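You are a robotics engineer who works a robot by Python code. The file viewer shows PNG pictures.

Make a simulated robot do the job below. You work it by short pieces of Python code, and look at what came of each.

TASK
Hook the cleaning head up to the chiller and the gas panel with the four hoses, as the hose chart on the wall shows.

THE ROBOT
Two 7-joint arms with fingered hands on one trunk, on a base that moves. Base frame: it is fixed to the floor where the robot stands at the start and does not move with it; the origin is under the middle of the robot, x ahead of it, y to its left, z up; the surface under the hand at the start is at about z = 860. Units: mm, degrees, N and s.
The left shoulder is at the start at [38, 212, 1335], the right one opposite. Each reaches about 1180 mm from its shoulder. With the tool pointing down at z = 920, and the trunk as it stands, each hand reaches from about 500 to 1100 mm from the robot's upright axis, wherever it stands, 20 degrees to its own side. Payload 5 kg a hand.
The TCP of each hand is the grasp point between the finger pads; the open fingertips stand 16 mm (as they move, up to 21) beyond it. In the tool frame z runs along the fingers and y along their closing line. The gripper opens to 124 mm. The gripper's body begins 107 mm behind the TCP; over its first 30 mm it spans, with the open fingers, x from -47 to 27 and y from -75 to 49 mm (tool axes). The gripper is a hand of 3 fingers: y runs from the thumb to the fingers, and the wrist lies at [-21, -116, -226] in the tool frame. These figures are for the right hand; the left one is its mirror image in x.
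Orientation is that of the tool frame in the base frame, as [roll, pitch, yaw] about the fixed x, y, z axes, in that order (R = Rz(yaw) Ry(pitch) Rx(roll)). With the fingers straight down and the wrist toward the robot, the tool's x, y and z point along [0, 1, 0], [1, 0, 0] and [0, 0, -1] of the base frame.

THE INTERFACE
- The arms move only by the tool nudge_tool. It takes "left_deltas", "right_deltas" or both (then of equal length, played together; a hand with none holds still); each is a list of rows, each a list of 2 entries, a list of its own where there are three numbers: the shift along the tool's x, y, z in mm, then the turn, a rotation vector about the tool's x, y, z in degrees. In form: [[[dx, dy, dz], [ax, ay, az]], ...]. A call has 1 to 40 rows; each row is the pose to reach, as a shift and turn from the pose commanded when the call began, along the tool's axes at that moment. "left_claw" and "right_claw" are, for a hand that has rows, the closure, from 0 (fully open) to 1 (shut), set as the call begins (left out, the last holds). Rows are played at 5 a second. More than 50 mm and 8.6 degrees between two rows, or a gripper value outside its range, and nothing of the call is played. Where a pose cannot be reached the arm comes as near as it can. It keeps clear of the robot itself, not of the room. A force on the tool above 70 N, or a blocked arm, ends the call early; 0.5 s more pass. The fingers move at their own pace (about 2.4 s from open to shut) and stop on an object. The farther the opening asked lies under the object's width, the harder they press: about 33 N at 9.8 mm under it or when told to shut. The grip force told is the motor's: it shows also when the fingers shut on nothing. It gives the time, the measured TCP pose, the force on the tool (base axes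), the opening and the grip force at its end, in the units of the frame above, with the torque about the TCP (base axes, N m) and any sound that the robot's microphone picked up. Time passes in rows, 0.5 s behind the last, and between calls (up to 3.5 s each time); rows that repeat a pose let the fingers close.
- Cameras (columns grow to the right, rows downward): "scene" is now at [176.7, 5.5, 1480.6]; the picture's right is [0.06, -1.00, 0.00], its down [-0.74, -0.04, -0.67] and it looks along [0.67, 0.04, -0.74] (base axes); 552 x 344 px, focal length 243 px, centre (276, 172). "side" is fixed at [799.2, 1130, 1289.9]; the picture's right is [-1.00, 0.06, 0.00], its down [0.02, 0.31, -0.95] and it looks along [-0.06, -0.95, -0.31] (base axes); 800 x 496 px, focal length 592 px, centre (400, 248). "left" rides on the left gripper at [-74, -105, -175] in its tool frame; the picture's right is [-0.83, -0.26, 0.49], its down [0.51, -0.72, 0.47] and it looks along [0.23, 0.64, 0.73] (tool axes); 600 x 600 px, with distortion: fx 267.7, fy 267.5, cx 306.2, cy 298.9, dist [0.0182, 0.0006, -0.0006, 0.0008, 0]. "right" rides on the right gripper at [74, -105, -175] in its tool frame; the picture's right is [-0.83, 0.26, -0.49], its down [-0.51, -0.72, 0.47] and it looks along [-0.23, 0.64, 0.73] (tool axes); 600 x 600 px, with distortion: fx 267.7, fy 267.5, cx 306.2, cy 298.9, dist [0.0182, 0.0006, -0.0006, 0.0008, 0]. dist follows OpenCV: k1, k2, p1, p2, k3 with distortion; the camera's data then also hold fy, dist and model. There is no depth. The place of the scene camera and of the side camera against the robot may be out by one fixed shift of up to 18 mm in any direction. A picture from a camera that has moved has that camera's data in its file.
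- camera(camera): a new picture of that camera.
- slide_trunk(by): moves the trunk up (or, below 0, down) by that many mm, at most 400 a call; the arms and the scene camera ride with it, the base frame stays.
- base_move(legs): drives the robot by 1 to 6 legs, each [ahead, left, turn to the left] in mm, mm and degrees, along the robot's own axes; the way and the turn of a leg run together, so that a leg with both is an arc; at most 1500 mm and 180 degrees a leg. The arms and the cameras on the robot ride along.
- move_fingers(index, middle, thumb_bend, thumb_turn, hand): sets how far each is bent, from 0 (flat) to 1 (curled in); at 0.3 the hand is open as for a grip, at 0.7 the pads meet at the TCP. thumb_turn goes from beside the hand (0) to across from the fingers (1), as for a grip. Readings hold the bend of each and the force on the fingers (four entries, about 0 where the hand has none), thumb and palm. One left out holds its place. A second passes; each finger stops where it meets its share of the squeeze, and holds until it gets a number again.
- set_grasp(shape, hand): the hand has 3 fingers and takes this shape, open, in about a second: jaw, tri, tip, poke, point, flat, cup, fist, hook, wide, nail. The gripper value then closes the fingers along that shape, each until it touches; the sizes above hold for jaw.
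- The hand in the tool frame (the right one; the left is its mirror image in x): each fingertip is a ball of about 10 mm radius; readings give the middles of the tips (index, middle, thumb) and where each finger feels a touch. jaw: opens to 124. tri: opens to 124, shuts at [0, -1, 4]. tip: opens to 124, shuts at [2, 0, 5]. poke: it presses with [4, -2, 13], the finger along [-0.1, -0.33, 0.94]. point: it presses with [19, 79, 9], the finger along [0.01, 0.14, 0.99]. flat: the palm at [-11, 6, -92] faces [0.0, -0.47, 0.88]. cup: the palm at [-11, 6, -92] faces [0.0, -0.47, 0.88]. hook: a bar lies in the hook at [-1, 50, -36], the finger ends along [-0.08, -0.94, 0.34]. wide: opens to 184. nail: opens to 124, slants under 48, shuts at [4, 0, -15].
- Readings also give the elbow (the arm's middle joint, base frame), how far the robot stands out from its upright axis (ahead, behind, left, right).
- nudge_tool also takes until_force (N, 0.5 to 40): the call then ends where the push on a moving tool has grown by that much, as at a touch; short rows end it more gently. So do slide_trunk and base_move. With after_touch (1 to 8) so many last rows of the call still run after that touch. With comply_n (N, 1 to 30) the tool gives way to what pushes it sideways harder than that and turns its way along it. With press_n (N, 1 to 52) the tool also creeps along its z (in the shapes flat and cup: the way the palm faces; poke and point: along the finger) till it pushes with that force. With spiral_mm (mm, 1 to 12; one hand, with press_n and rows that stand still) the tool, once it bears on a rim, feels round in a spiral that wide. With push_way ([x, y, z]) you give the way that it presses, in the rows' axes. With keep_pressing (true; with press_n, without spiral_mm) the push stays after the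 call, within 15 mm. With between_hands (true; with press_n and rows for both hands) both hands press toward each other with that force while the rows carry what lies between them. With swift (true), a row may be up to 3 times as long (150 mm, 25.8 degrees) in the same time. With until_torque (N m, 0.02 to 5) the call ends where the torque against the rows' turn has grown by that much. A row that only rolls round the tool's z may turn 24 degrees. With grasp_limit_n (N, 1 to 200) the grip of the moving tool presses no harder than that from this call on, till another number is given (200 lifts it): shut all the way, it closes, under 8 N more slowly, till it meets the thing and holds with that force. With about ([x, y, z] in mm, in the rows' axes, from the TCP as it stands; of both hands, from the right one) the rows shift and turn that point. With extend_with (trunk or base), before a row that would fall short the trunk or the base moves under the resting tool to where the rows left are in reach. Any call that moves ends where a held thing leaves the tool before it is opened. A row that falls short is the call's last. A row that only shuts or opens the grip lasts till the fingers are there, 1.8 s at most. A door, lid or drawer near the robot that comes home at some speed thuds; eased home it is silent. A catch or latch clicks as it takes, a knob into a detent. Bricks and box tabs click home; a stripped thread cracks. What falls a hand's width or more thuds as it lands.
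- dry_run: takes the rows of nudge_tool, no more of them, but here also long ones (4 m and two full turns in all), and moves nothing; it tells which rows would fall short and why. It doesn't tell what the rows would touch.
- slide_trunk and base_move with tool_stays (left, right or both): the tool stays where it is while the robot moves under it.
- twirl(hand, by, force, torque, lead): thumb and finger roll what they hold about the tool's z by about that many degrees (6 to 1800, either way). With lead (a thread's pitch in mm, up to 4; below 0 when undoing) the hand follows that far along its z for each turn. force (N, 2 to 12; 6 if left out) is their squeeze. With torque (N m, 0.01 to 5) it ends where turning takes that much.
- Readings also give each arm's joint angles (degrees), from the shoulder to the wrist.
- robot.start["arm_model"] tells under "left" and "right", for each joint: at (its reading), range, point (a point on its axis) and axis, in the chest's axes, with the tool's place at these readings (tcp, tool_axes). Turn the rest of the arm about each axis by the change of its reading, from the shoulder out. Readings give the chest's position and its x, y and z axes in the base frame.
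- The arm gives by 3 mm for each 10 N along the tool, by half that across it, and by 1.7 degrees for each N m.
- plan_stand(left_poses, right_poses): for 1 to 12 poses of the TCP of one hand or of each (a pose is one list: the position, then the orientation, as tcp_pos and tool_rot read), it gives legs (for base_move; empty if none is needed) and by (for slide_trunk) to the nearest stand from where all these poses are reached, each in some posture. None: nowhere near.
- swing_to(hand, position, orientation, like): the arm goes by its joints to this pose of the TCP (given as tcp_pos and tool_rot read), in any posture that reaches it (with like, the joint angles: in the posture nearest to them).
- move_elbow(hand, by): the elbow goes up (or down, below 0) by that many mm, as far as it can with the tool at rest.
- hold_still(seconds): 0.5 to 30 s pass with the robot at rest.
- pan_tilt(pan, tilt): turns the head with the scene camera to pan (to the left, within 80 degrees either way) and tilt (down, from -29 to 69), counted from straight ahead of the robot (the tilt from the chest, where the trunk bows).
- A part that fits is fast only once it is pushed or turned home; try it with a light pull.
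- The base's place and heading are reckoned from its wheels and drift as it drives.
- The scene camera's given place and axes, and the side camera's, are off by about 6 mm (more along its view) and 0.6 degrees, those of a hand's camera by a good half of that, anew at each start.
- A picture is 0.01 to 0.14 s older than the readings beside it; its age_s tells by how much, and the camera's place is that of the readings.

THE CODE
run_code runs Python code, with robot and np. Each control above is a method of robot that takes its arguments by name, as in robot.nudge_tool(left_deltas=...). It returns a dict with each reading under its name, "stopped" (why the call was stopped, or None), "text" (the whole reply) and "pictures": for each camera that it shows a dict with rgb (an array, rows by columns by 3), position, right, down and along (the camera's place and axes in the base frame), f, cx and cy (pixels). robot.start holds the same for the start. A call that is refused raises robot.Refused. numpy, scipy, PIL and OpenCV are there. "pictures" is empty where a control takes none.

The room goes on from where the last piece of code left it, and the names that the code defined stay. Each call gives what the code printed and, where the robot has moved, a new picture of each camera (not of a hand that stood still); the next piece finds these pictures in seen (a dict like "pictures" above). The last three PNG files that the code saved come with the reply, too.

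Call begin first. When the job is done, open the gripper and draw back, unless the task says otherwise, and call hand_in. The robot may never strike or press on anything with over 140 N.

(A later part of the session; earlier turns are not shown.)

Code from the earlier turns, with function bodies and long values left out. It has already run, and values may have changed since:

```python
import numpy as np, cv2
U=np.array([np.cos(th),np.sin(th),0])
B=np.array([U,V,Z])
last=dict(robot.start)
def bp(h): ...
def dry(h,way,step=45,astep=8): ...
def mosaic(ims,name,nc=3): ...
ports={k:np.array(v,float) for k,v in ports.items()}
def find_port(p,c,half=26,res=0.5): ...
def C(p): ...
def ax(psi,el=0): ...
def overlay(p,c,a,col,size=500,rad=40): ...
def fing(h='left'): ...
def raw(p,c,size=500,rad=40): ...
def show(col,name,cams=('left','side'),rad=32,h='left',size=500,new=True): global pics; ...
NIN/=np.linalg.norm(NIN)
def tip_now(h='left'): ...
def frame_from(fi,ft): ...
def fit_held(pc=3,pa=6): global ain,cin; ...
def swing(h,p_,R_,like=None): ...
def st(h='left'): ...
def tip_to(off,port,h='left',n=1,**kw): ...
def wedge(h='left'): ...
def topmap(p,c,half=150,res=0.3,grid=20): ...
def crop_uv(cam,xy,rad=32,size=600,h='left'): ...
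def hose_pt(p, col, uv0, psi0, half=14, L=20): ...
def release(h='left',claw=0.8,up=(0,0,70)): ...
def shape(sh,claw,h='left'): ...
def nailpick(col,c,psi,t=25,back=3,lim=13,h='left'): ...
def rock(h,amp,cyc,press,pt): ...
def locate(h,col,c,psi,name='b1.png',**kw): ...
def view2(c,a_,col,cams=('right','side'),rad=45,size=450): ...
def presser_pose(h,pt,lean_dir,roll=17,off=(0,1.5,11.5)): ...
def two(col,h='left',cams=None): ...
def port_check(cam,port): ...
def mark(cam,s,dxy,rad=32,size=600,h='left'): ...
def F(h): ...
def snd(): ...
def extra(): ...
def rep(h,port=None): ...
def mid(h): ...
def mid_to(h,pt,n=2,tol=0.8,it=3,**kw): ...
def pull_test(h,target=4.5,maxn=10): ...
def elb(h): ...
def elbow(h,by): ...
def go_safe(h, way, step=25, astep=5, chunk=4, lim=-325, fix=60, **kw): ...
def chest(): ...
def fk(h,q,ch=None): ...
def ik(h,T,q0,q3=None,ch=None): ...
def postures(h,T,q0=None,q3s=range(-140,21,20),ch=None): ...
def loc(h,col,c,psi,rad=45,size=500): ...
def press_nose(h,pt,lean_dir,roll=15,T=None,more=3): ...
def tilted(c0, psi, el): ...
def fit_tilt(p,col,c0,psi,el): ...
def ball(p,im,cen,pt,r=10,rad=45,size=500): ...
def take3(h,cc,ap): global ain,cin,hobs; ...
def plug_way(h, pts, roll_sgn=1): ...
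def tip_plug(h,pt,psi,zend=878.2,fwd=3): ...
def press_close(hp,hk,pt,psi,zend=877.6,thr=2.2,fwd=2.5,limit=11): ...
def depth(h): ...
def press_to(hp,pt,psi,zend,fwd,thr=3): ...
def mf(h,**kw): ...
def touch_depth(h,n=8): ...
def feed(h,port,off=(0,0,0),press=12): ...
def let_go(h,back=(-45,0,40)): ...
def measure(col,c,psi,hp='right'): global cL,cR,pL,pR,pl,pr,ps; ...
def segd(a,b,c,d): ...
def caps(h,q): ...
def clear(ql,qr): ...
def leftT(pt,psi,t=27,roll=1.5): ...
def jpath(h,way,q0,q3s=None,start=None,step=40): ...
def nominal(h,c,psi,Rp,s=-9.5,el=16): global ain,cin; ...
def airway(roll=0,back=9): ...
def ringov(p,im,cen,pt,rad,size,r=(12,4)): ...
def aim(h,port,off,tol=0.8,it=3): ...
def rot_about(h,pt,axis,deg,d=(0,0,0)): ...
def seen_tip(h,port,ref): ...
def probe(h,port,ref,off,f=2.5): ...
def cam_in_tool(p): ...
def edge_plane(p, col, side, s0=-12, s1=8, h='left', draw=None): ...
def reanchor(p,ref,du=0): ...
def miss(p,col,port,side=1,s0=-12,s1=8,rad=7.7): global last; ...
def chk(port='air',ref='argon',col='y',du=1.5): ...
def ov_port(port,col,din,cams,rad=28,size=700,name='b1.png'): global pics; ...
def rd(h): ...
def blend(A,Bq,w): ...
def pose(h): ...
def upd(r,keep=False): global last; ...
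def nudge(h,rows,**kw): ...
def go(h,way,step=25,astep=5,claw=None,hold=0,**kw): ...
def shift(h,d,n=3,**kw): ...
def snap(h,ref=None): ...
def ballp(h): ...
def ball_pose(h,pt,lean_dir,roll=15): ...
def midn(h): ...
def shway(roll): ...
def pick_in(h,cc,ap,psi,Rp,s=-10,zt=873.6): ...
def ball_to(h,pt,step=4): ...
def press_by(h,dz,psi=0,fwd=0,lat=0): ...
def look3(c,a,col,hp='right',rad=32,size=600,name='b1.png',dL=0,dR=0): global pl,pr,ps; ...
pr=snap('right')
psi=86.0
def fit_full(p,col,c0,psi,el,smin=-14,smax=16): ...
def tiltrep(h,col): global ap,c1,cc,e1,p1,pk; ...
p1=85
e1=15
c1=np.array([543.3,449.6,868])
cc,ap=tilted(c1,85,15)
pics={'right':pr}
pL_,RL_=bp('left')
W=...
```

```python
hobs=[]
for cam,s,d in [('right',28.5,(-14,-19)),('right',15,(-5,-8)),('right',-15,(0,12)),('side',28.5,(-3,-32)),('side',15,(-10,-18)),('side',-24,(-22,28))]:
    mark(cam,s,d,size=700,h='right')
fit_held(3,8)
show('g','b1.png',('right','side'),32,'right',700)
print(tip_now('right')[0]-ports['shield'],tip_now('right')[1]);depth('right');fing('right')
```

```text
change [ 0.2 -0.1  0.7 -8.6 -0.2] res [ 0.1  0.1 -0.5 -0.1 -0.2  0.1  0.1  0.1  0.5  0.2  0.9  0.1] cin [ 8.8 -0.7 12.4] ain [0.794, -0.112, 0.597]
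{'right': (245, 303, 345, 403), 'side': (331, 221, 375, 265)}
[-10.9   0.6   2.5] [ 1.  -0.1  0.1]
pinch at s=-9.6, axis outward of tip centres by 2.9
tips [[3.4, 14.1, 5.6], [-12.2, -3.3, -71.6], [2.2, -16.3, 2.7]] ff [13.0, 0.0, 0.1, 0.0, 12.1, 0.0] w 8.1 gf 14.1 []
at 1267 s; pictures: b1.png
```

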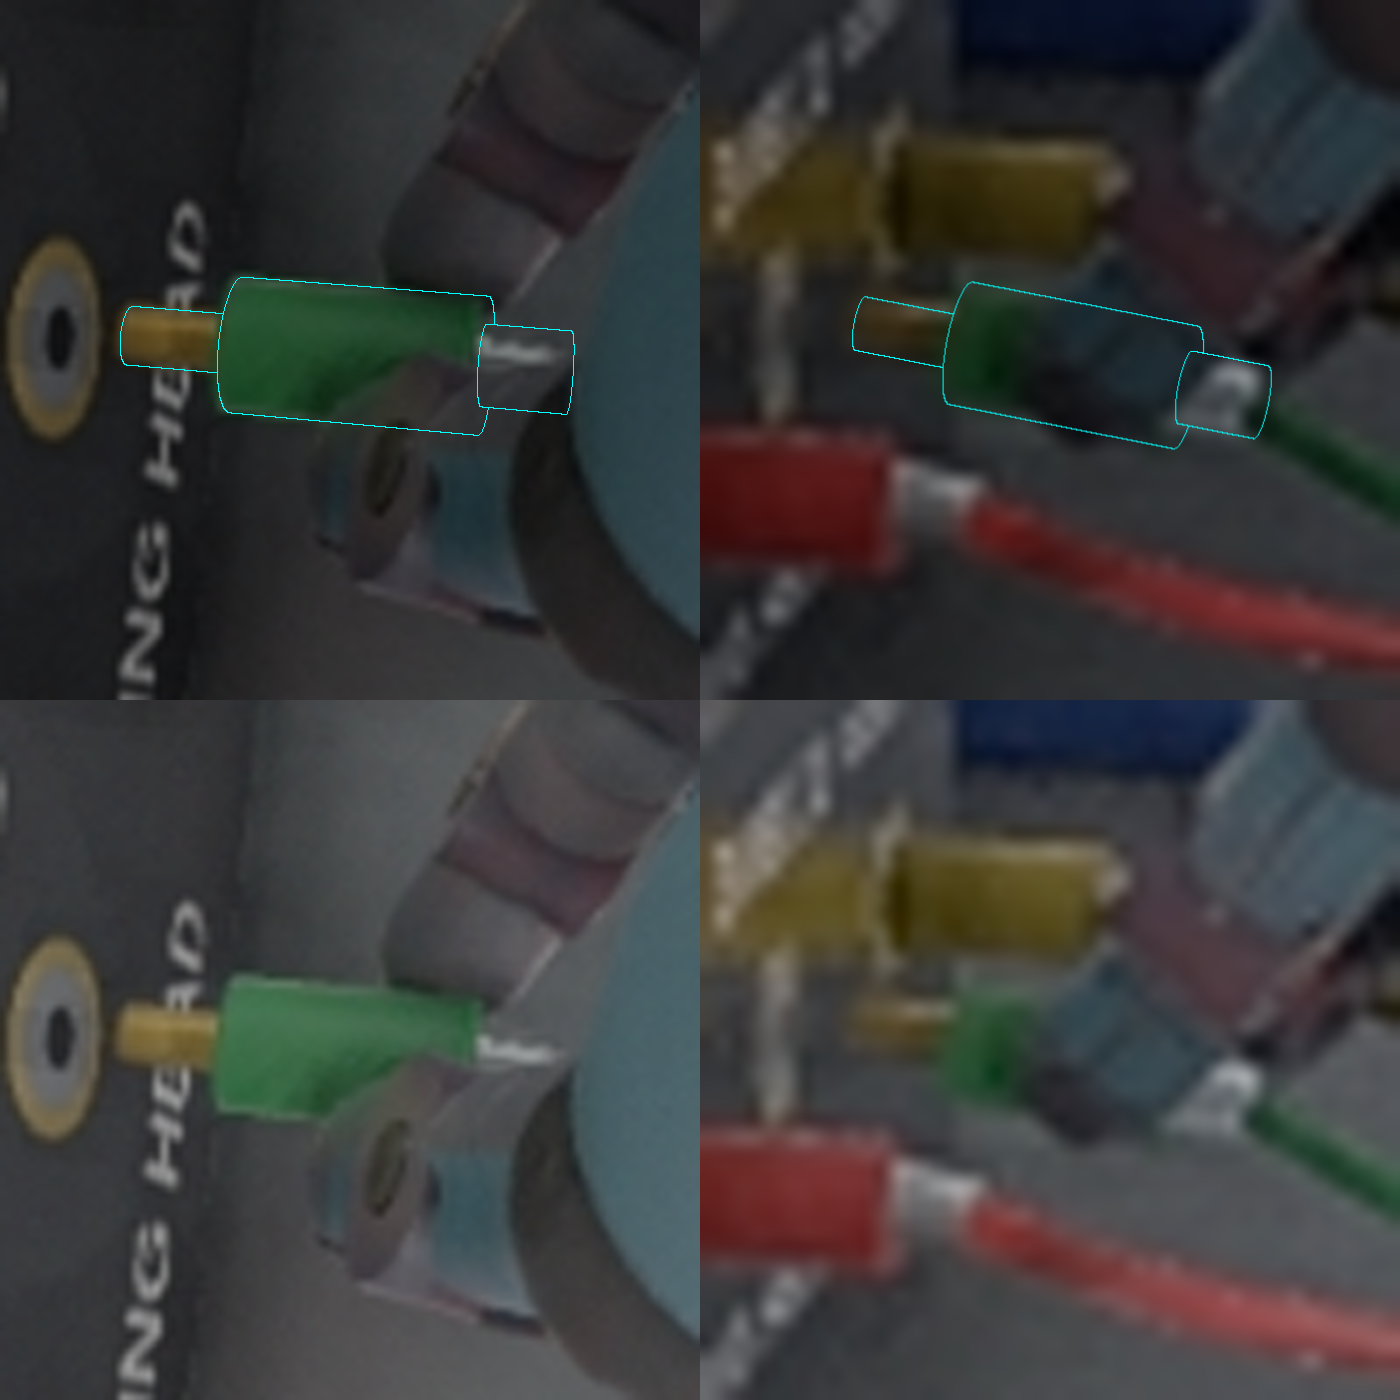

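```python
h='right'
tp,a=tip_now(h);print(a.round(3).tolist())
k=np.cross(a,U);ang=np.degrees(np.arcsin(np.linalg.norm(k)));k/=np.linalg.norm(k);print(ang,k)
T=rot_about(h,tp,k,ang,ports['shield']+[-6,0,0]-tp)
print(dry(h,[T]))
go(h,[T],step=4,astep=2,hold=1);st(h);fing(h)
show('g','b1.png',('right','side'),32,'right',700)
print(tip_now('right')[0]-ports['shield'],tip_now('right')[1].round(3).tolist())
```

```text
[0.989, -0.051, 0.138]
11.416005314917872 [ 0.1  0.7 -0.7]
every row is in reach
right fingertips at the last pose, as now bent (base frame): [[832.0, -23.0, 912.0], [782.0, 2.0, 969.0], [844.0, 2.0, 924.0]]
right uvz [819.5 152.5 918.7] F [-0.1 -0.  -0.7] w 8.4 gf 14.2 elb [373. -31. 998.] j [59, -1, -41, 77, -10, -111, 154] t 1268.6
tips [[2.6, 13.3, 5.5], [-12.2, -3.3, -71.6], [1.2, -16.0, 3.9]] ff [13.4, 0.1, 0.0, 0.0, 12.9, 0.0] w 8.4 gf 14.2 ['right_touch: [[1.9, 7.6, 6.6], -, [-0.1, -9.0, 5.4]]']
{'right': (245, 303, 345, 403), 'side': (329, 220, 373, 264)}
[-6.3  0.5  1.9] [0.981, -0.193, 0.001]
at 1269 s; pictures: scene, right, side, b1.png
```

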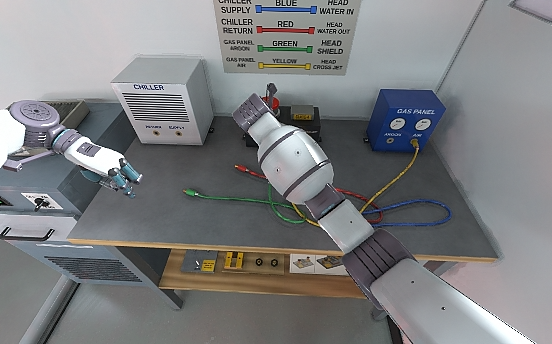

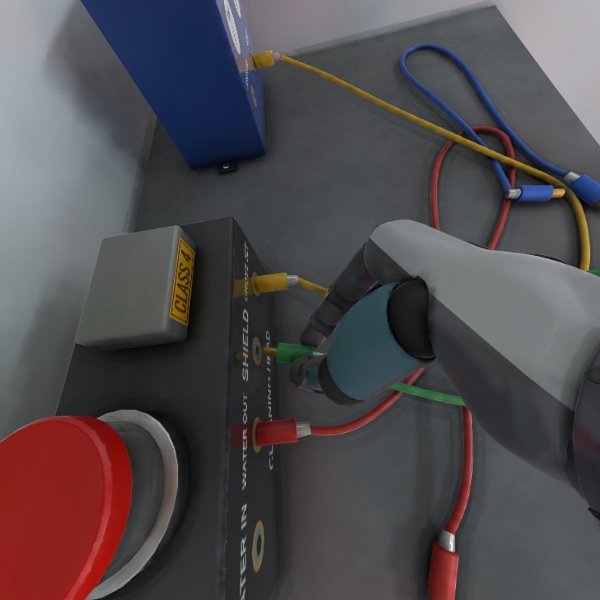

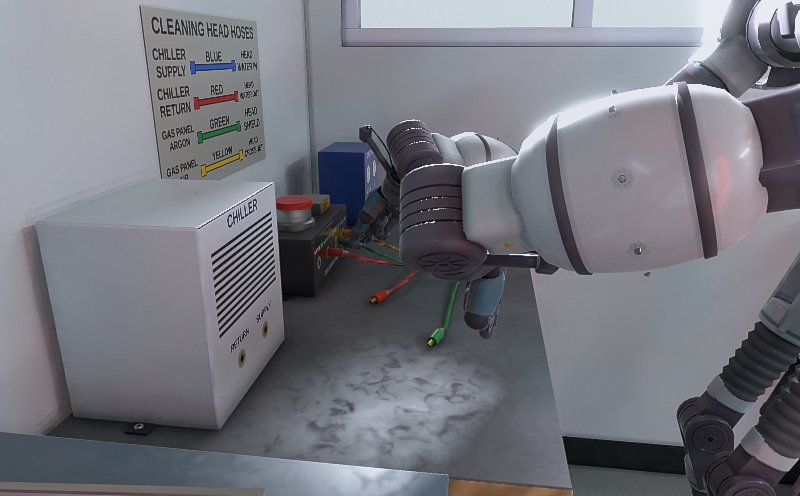

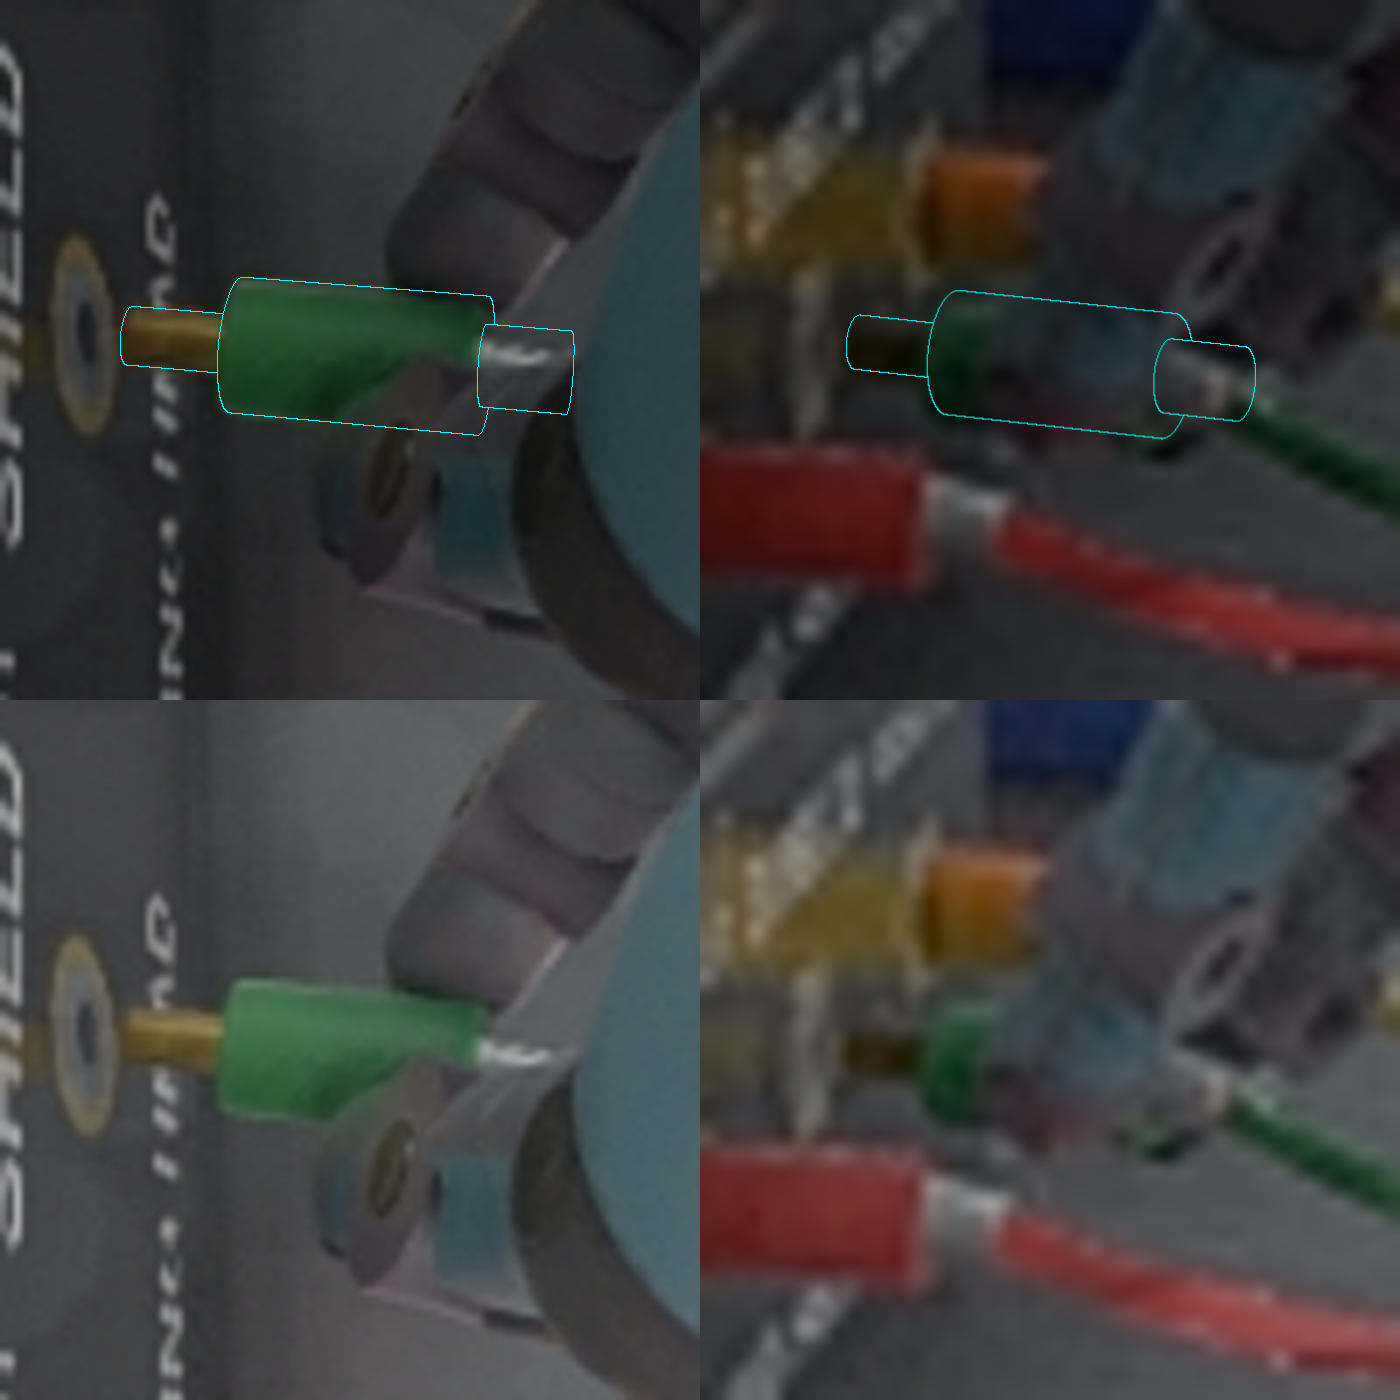

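```python
print(U,NIN,B.round(3).tolist())
EX=np.array([1.,0,0])
def level(h,port,off,step=4,astep=2,**kw):
    tp,a=tip_now(h);k=np.cross(a,EX);ang=np.degrees(np.arcsin(np.linalg.norm(k)));k/=np.linalg.norm(k)
    T=rot_about(h,tp,k,ang,ports[port]+off-tp);go(h,[T],step=step,astep=astep,hold=1,**kw);st(h);fing(h)
level('right','shield',[-6,0,0])
show('g','b1.png',('right','side'),32,'right',700)
print(tip_now('right')[0]-ports['shield'],tip_now('right')[1].round(3).tolist())
```

```text
[ 1.  -0.2  0. ] [1. 0. 0.] [[0.981, -0.194, 0.0], [0.194, 0.981, 0.0], [0.0, 0.0, 1.0]]
right uvz [818.3 143.6 918.4] F [ 0.1  0.  -0.1] w 8.4 gf 13.9 elb [366. -67. 987.] j [57, 3, -41, 83, -7, -106, 146] t 1270.2
tips [[2.6, 13.3, 5.5], [-12.2, -3.3, -71.6], [1.2, -16.0, 3.9]] ff [13.4, 0.1, 0.0, 0.0, 12.7, 0.1] w 8.4 gf 13.9 ['right_touch: [[2.2, 6.8, 6.3], -, [0.0, -8.6, 5.5]]']
{'right': (245, 303, 345, 403), 'side': (330, 220, 374, 264)}
[-6.4 -1.3  0. ] [1.0, -0.003, 0.001]
at 1270 s; pictures: scene, right, side, b1.png
```

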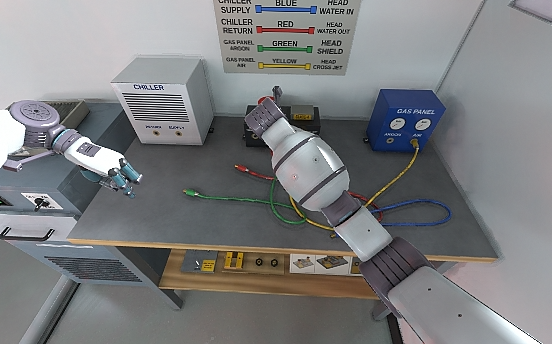

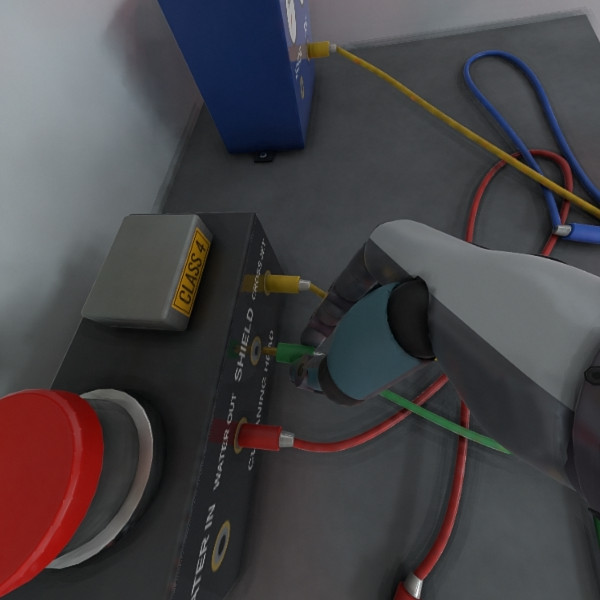

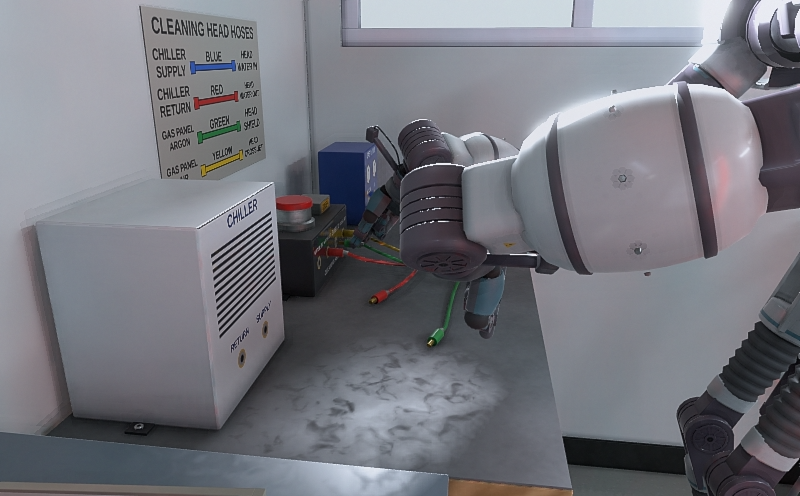

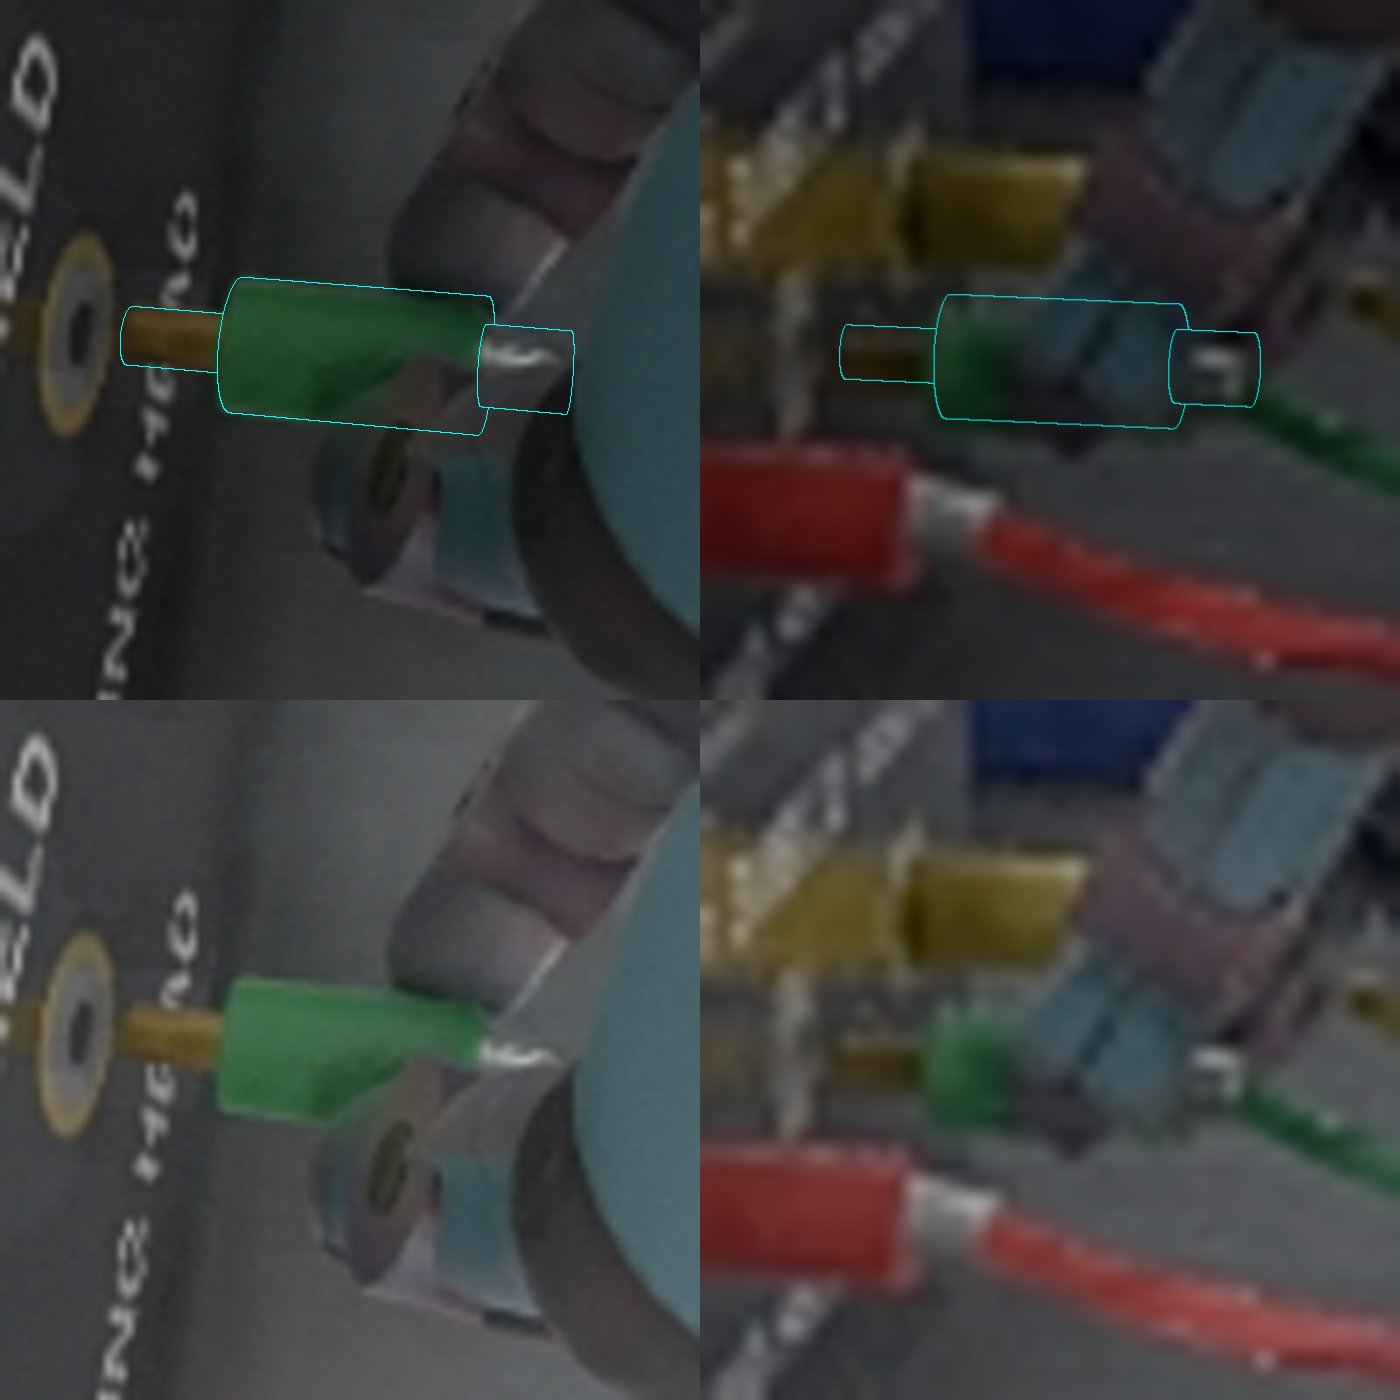

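```python
hobs=[]
for cam,s,d in [('right',28.5,(2,1)),('right',15,(0,0)),('right',-15,(0,0)),('side',28.5,(-6,10)),('side',15,(-12,10)),('side',-24,(-15,10))]:
    mark(cam,s,d,size=700,h='right')
fit_held(2,3)
print(tip_now('right')[0]-ports['shield'],tip_now('right')[1].round(3).tolist())
uv,c_,s=find_port(C(pics['right']),ports['shield'],20);print('shield seen',c_-ports['shield'],s,pics['right'].get('anch'))
print(B@pics['right']['position']-ports['shield'])
```

```text
change [-0.3  0.7  1.4  0.2 -0.1] res [-0.2 -0.1 -0.1  0.1 -0.3  0.   0.2  0.1  0.6  0.1  0.7 -0. ] cin [ 8.4 -0.  13.8] ain [0.792, -0.11, 0.6]
[-5.9 -1.5 -1.6] [1.0, -0.003, -0.004]
shield seen [ 0.  -0.7  0.4] 0.799999 [ 0.  -0.6 -1. ]
[-83.4  39.2 215.1]
at 1270 s; pictures: none, as the robot has not moved
```

```python
h='right'
shift(h,[2.5,0.9,1.6],n=1,step=2);print(tip_now(h)[0]-ports['shield'])
shift(h,[0,0,0],n=6,press_n=5,way=[1,0,0]);rep(h,'shield');fing(h)
show('g','b1.png',('right','side'),32,'right',600)
print(tip_now('right')[0]-ports['shield'])
```

```text
[-3.2 -0.6 -0.1]
tcp [827.4 143.6 917.6] tip [ 3.1 -1.7 -2.4] F [-2.1 -0.4 -0.7] T [ 0.   0.  -0.1] ff [13.9, 0.0, 0.0, 0.0, 12.3, 0.1] w 9.2 t 1272.5 []
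tips [[2.6, 14.8, 4.7], [-12.2, -3.3, -71.6], [-0.4, -15.0, 3.0]] ff [13.9, 0.0, 0.0, 0.0, 12.3, 0.1] w 9.2 gf 14.2 ['right_touch: [[2.1, 7.0, 6.5], -, [-0.5, -7.8, 5.2]]']
{'right': (246, 304, 344, 402), 'side': (325, 220, 369, 264)}
[ 3.3 -0.3 -0.5]
at 1273 s; pictures: scene, right, side, b1.png
```

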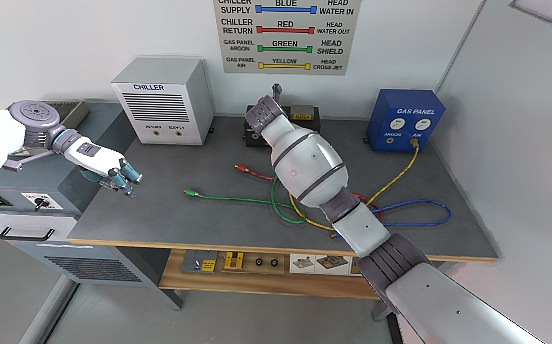

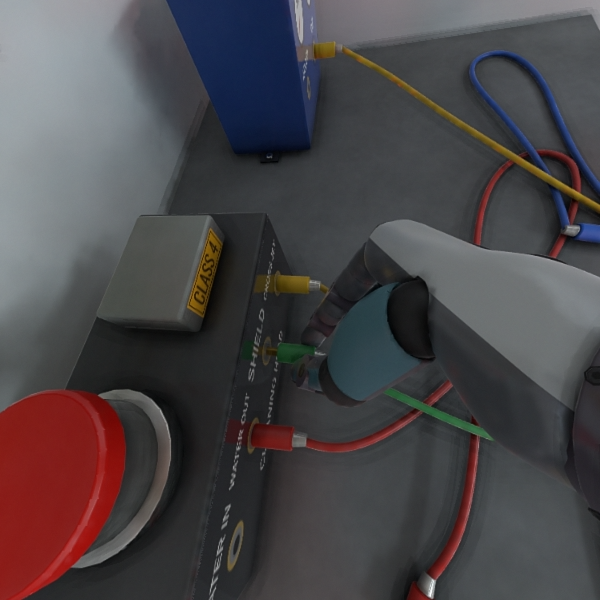

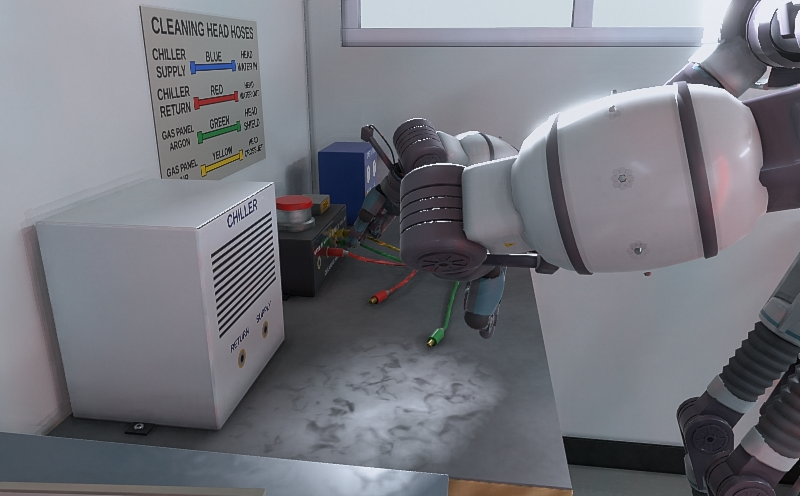

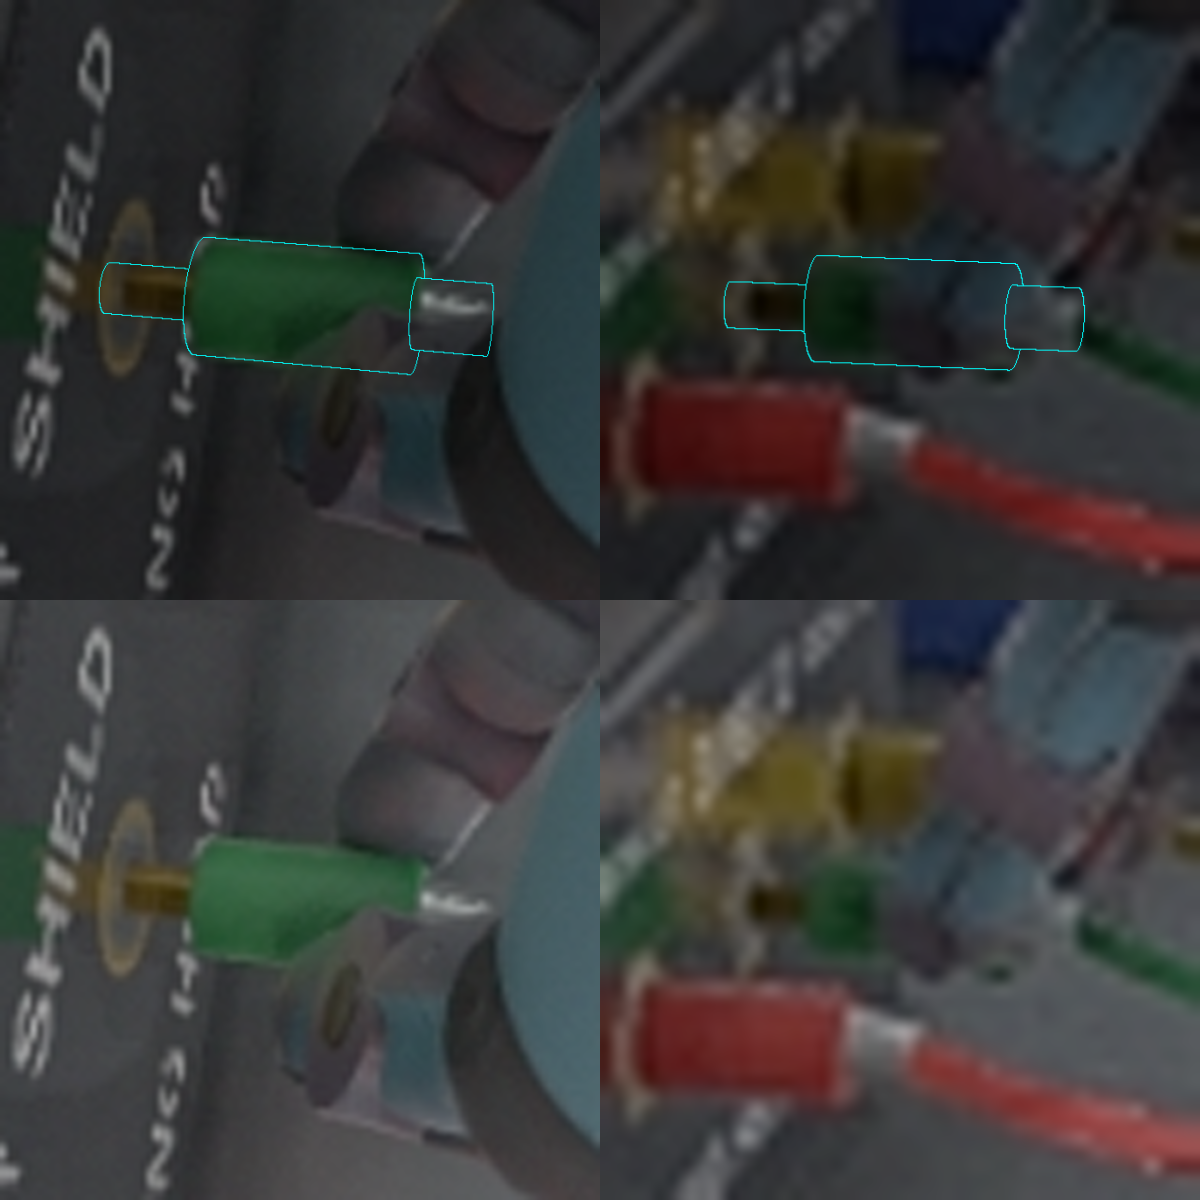

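```python
shift(h,[0,0,0],n=7,press_n=11,way=[1,0,0]);rep(h,'shield');fing(h)
show('g','b1.png',('right','side'),32,'right',600)
print(tip_now('right')[0]-ports['shield'])
```

```text
tcp [832.5 144.  919.5] tip [ 8.2 -1.3 -0.5] F [-6.1 -1.8 -1.1] T [-0.  0. -0.] ff [14.1, 0.0, 0.0, 0.1, 12.0, 0.0] w 9.2 t 1274.3 []
tips [[2.6, 14.8, 4.7], [-12.2, -3.3, -71.6], [-0.4, -15.0, 3.0]] ff [14.1, 0.0, 0.0, 0.1, 12.0, 0.0] w 9.2 gf 14.2 ['right_touch: [[0.8, 7.8, 5.2], -, [-1.0, -8.7, 5.4]]']
{'right': (246, 304, 344, 402), 'side': (323, 219, 367, 263)}
[ 8.3 -0.9  0.5]
at 1274 s; pictures: scene, right, side, b1.png
```

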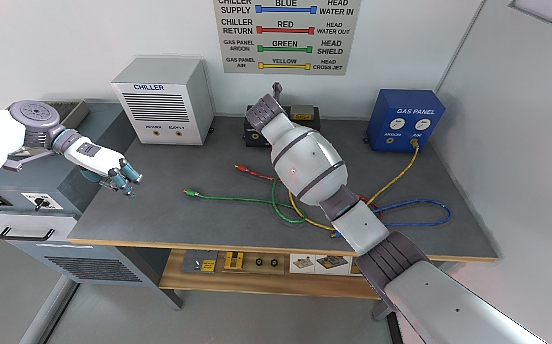

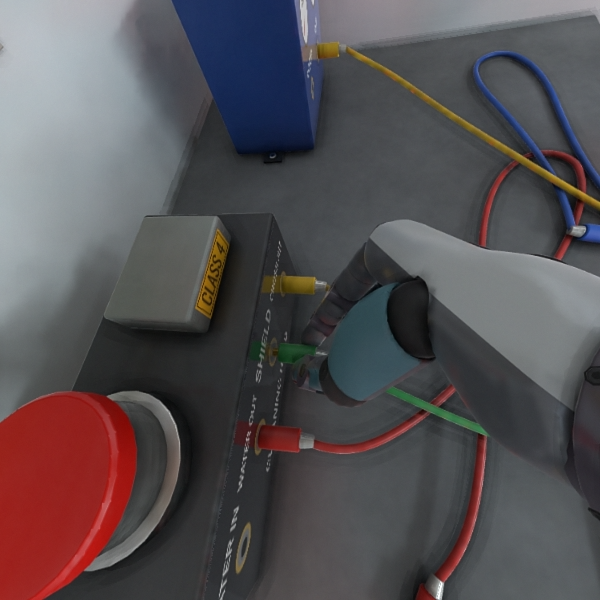

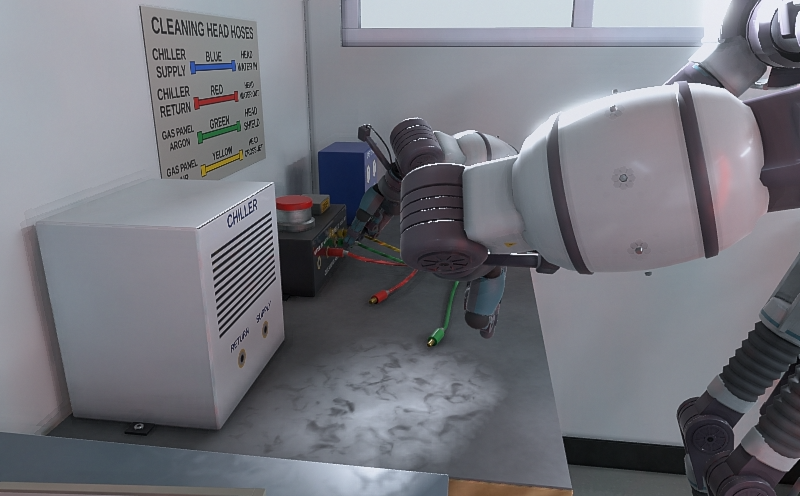

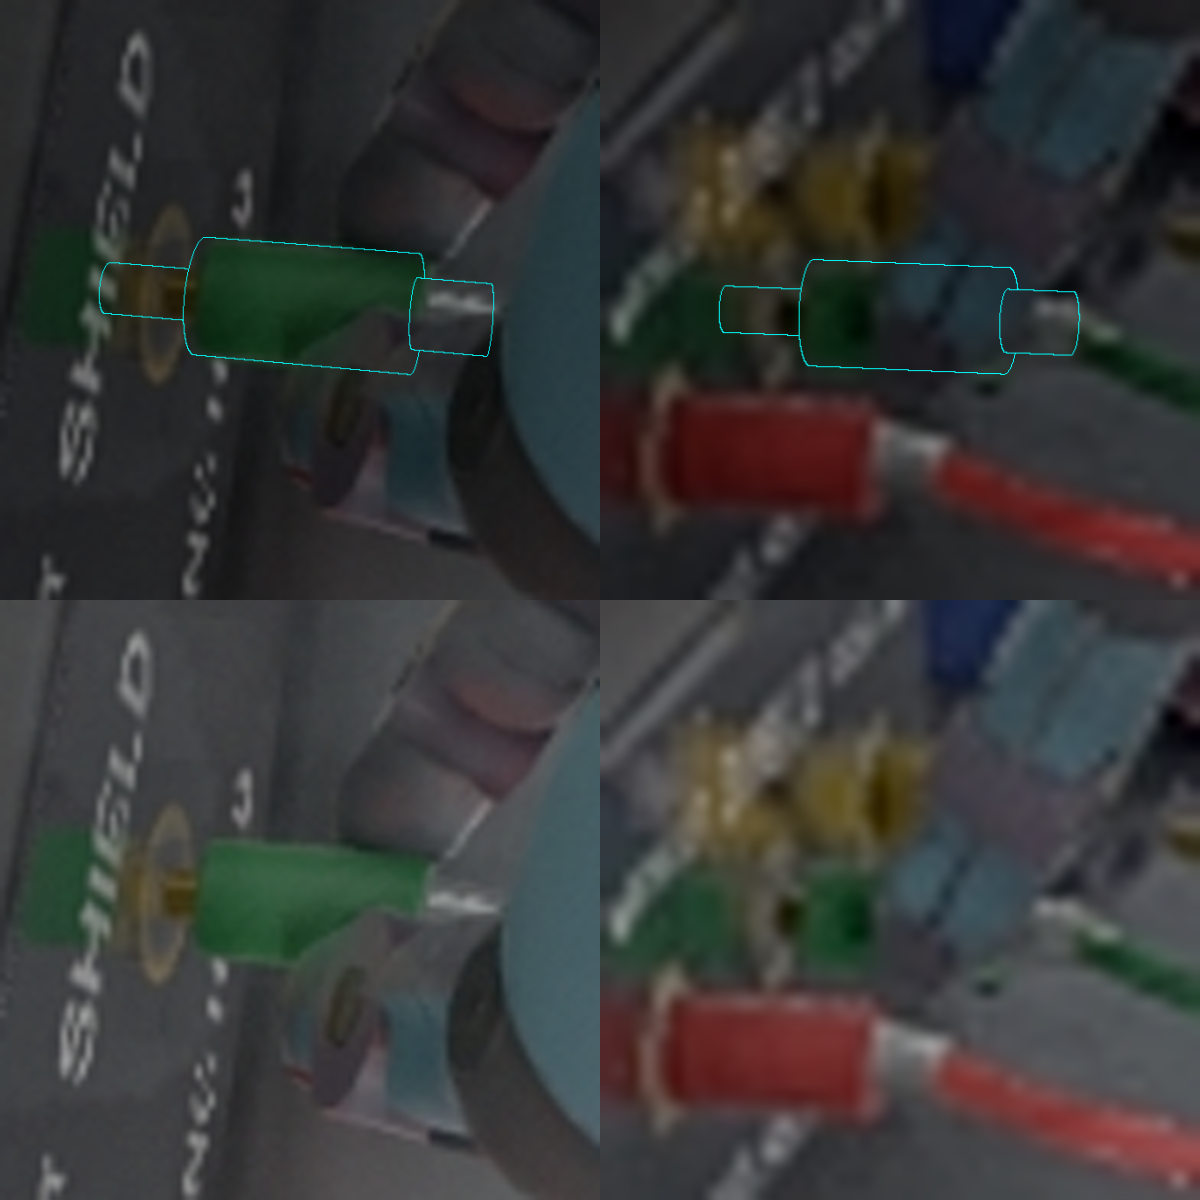

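```python
shift(h,[0,0,0],n=4,press_n=9,way=[1,0,0],claw=1.0,grasp_limit_n=200);rep(h,'shield');fing(h)
shift(h,[0,0,0],n=10,press_n=28,way=[1,0,0]);rep(h,'shield');fing(h)
show('g','b1.png',('right','side'),32,'right',600)
print(tip_now('right')[0]-ports['shield'])
```

```text
tcp [836.8 143.4 919.3] tip [12.5 -2.1 -0.7] F [-7.4 -2.9  0.9] T [ 0.  -0.  -0.1] ff [32.5, 0.0, 0.1, 0.1, 30.1, 0.0] w 6.8 t 1275.6 []
tips [[3.3, 12.7, 4.9], [-12.2, -3.3, -71.6], [-2.4, -13.9, 2.8]] ff [32.5, 0.0, 0.1, 0.1, 30.1, 0.0] w 6.8 gf 33.4 ['right_touch: [[2.2, 7.8, 6.2], -, [-2.0, -7.2, 4.2]]']
tcp [847.2 142.9 922.2] tip [22.8 -2.6  1.8] F [-21.3  -4.    6.1] T [-0.1  0.2 -0.3] ff [32.7, 0.1, 0.0, 0.0, 31.0, 0.1] w 6.8 t 1278.1 ['heard: snap']
tips [[3.3, 12.7, 4.9], [-12.2, -3.3, -71.6], [-8.1, -12.9, 1.9]] ff [32.7, 0.1, 0.0, 0.0, 31.0, 0.1] w 6.8 gf 33.3 ['right_touch: [[-0.5, 8.0, 7.0], -, [-8.5, -5.9, 2.2]]', 'heard: snap']
{'right': (246, 304, 344, 402), 'side': (316, 218, 360, 262)}
[22.5 -1.5  2.7]
at 1278 s; pictures: scene, right, side, b1.png
```

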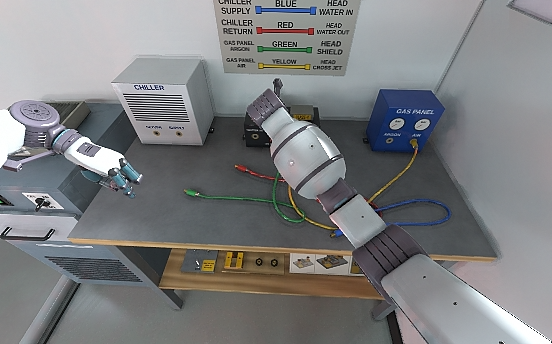

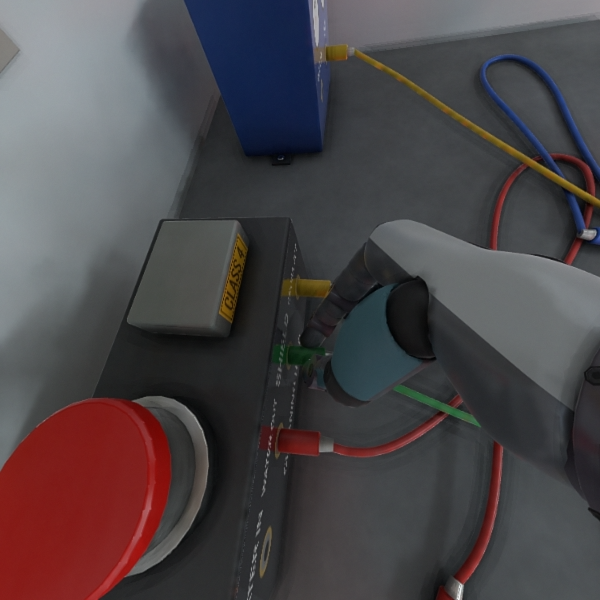

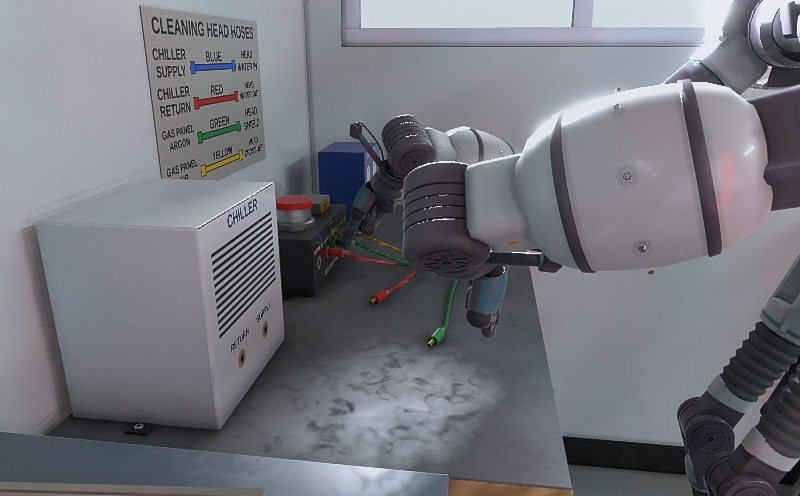

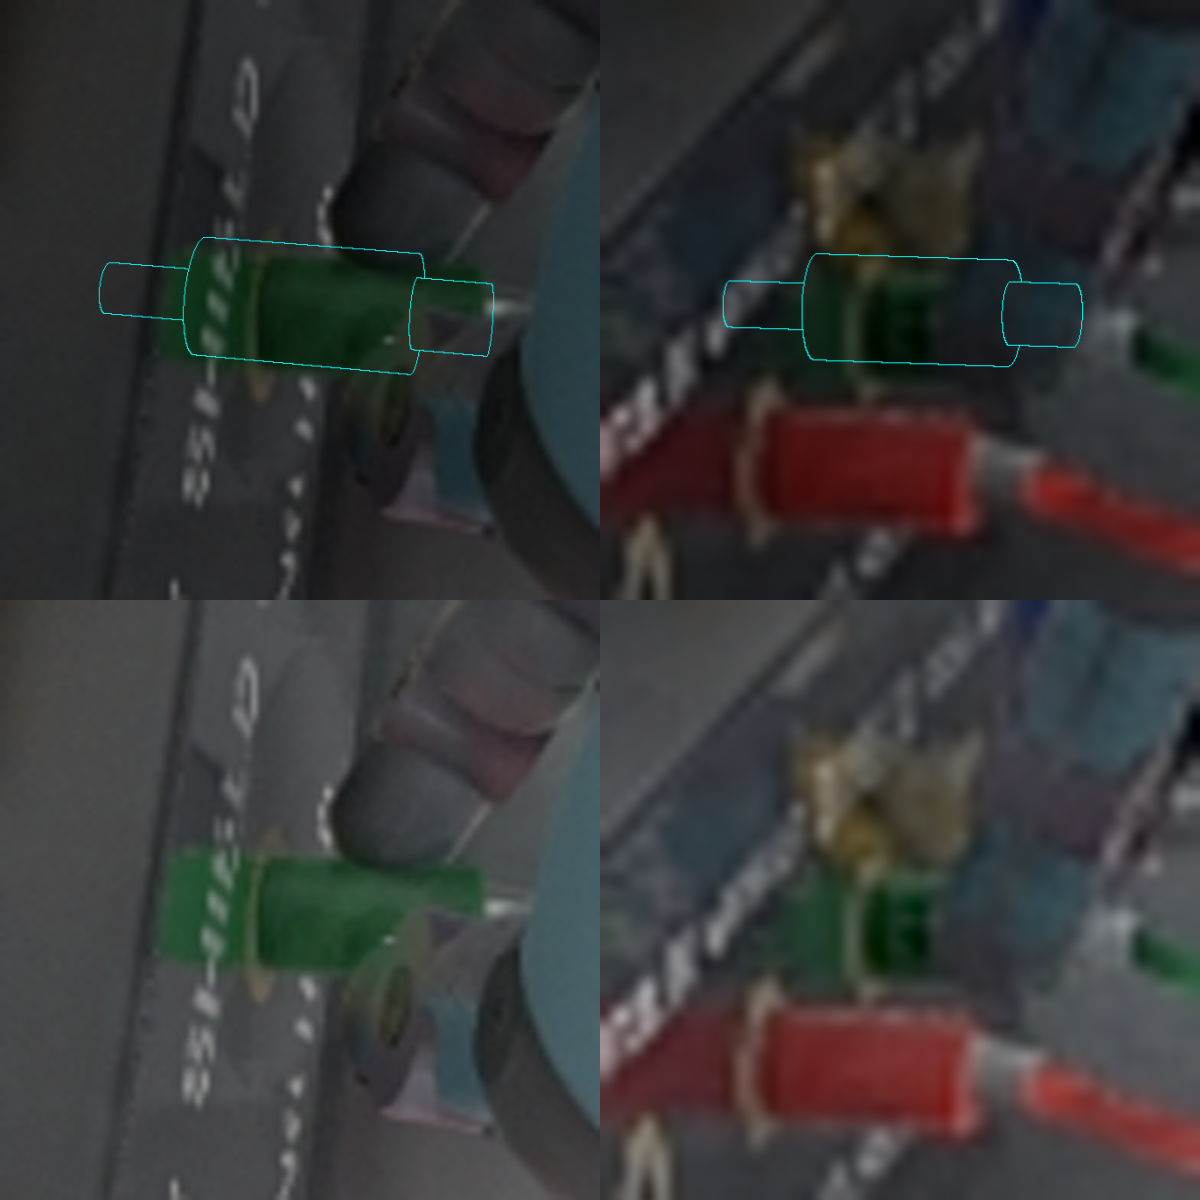

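```python
def let_go(h,back=(-45,0,40)):
    shift(h,[1.5,0,0],n=3,claw=0.78);rep(h)
    p_,R_=bp(h);o=R_[:,2]-EX*R_[0,2];o/=np.linalg.norm(o)
    shift(h,-o*30+np.array([-4,0,0]),n=0,step=10,until_force=6);shift(h,back,n=0,step=20);rep(h)
def ov_port(port,col,din,cams,rad=28,size=700,name='b1.png'):
    global pics
    pics={k:snap(k) for k in cams};cc=ports[port]+[din-28.5,0,0]
    mosaic([overlay(pics[k],cc,EX,col,size,rad) for k in cams]+[raw(pics[k],cc,size,rad) for k in cams],name,len(cams))
pull_test('right');let_go('right');REF={}
ov_port('shield','g',13.5,('right','side'),size=500);st('right')
```

```text
pull F [-7.7 -4.5  5.1] mid [845.5 143.6 919.5] []
 pull F [ 1.1 -3.6  6.7] mid [846.2 143.5 918.6] []
 pull F [ 2.7 -2.8  3.8] mid [845.6 143.8 918.4] []
 pull F [ 4.9 -2.2  5.2] mid [845.5 143.8 919.9] []
tcp [842.2 146.7 918. ] tip  F [-0.9  0.5 -0.5] T [ 0. -0.  0.] ff [0.0, 0.0, 0.0, 0.0, 0.0, 0.0] w 31.1 t 1282.5 []
tcp [792.9 137.1 988.7] tip  F [0.  0.9 0.6] T [-0.  0. -0.] ff [0.0, 0.0, 0.0, 0.1, 0.1, 0.0] w 30.6 t 1285.5 []
right uvz [792.5 137.  989. ] F [0.  0.9 0.6] w 30.6 gf 0.0 elb [367. -68. 993.] j [58, 3, -38, 92, -8, -115, 141] t 1285.5
at 1286 s; pictures: scene, right, side, b1.png
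```

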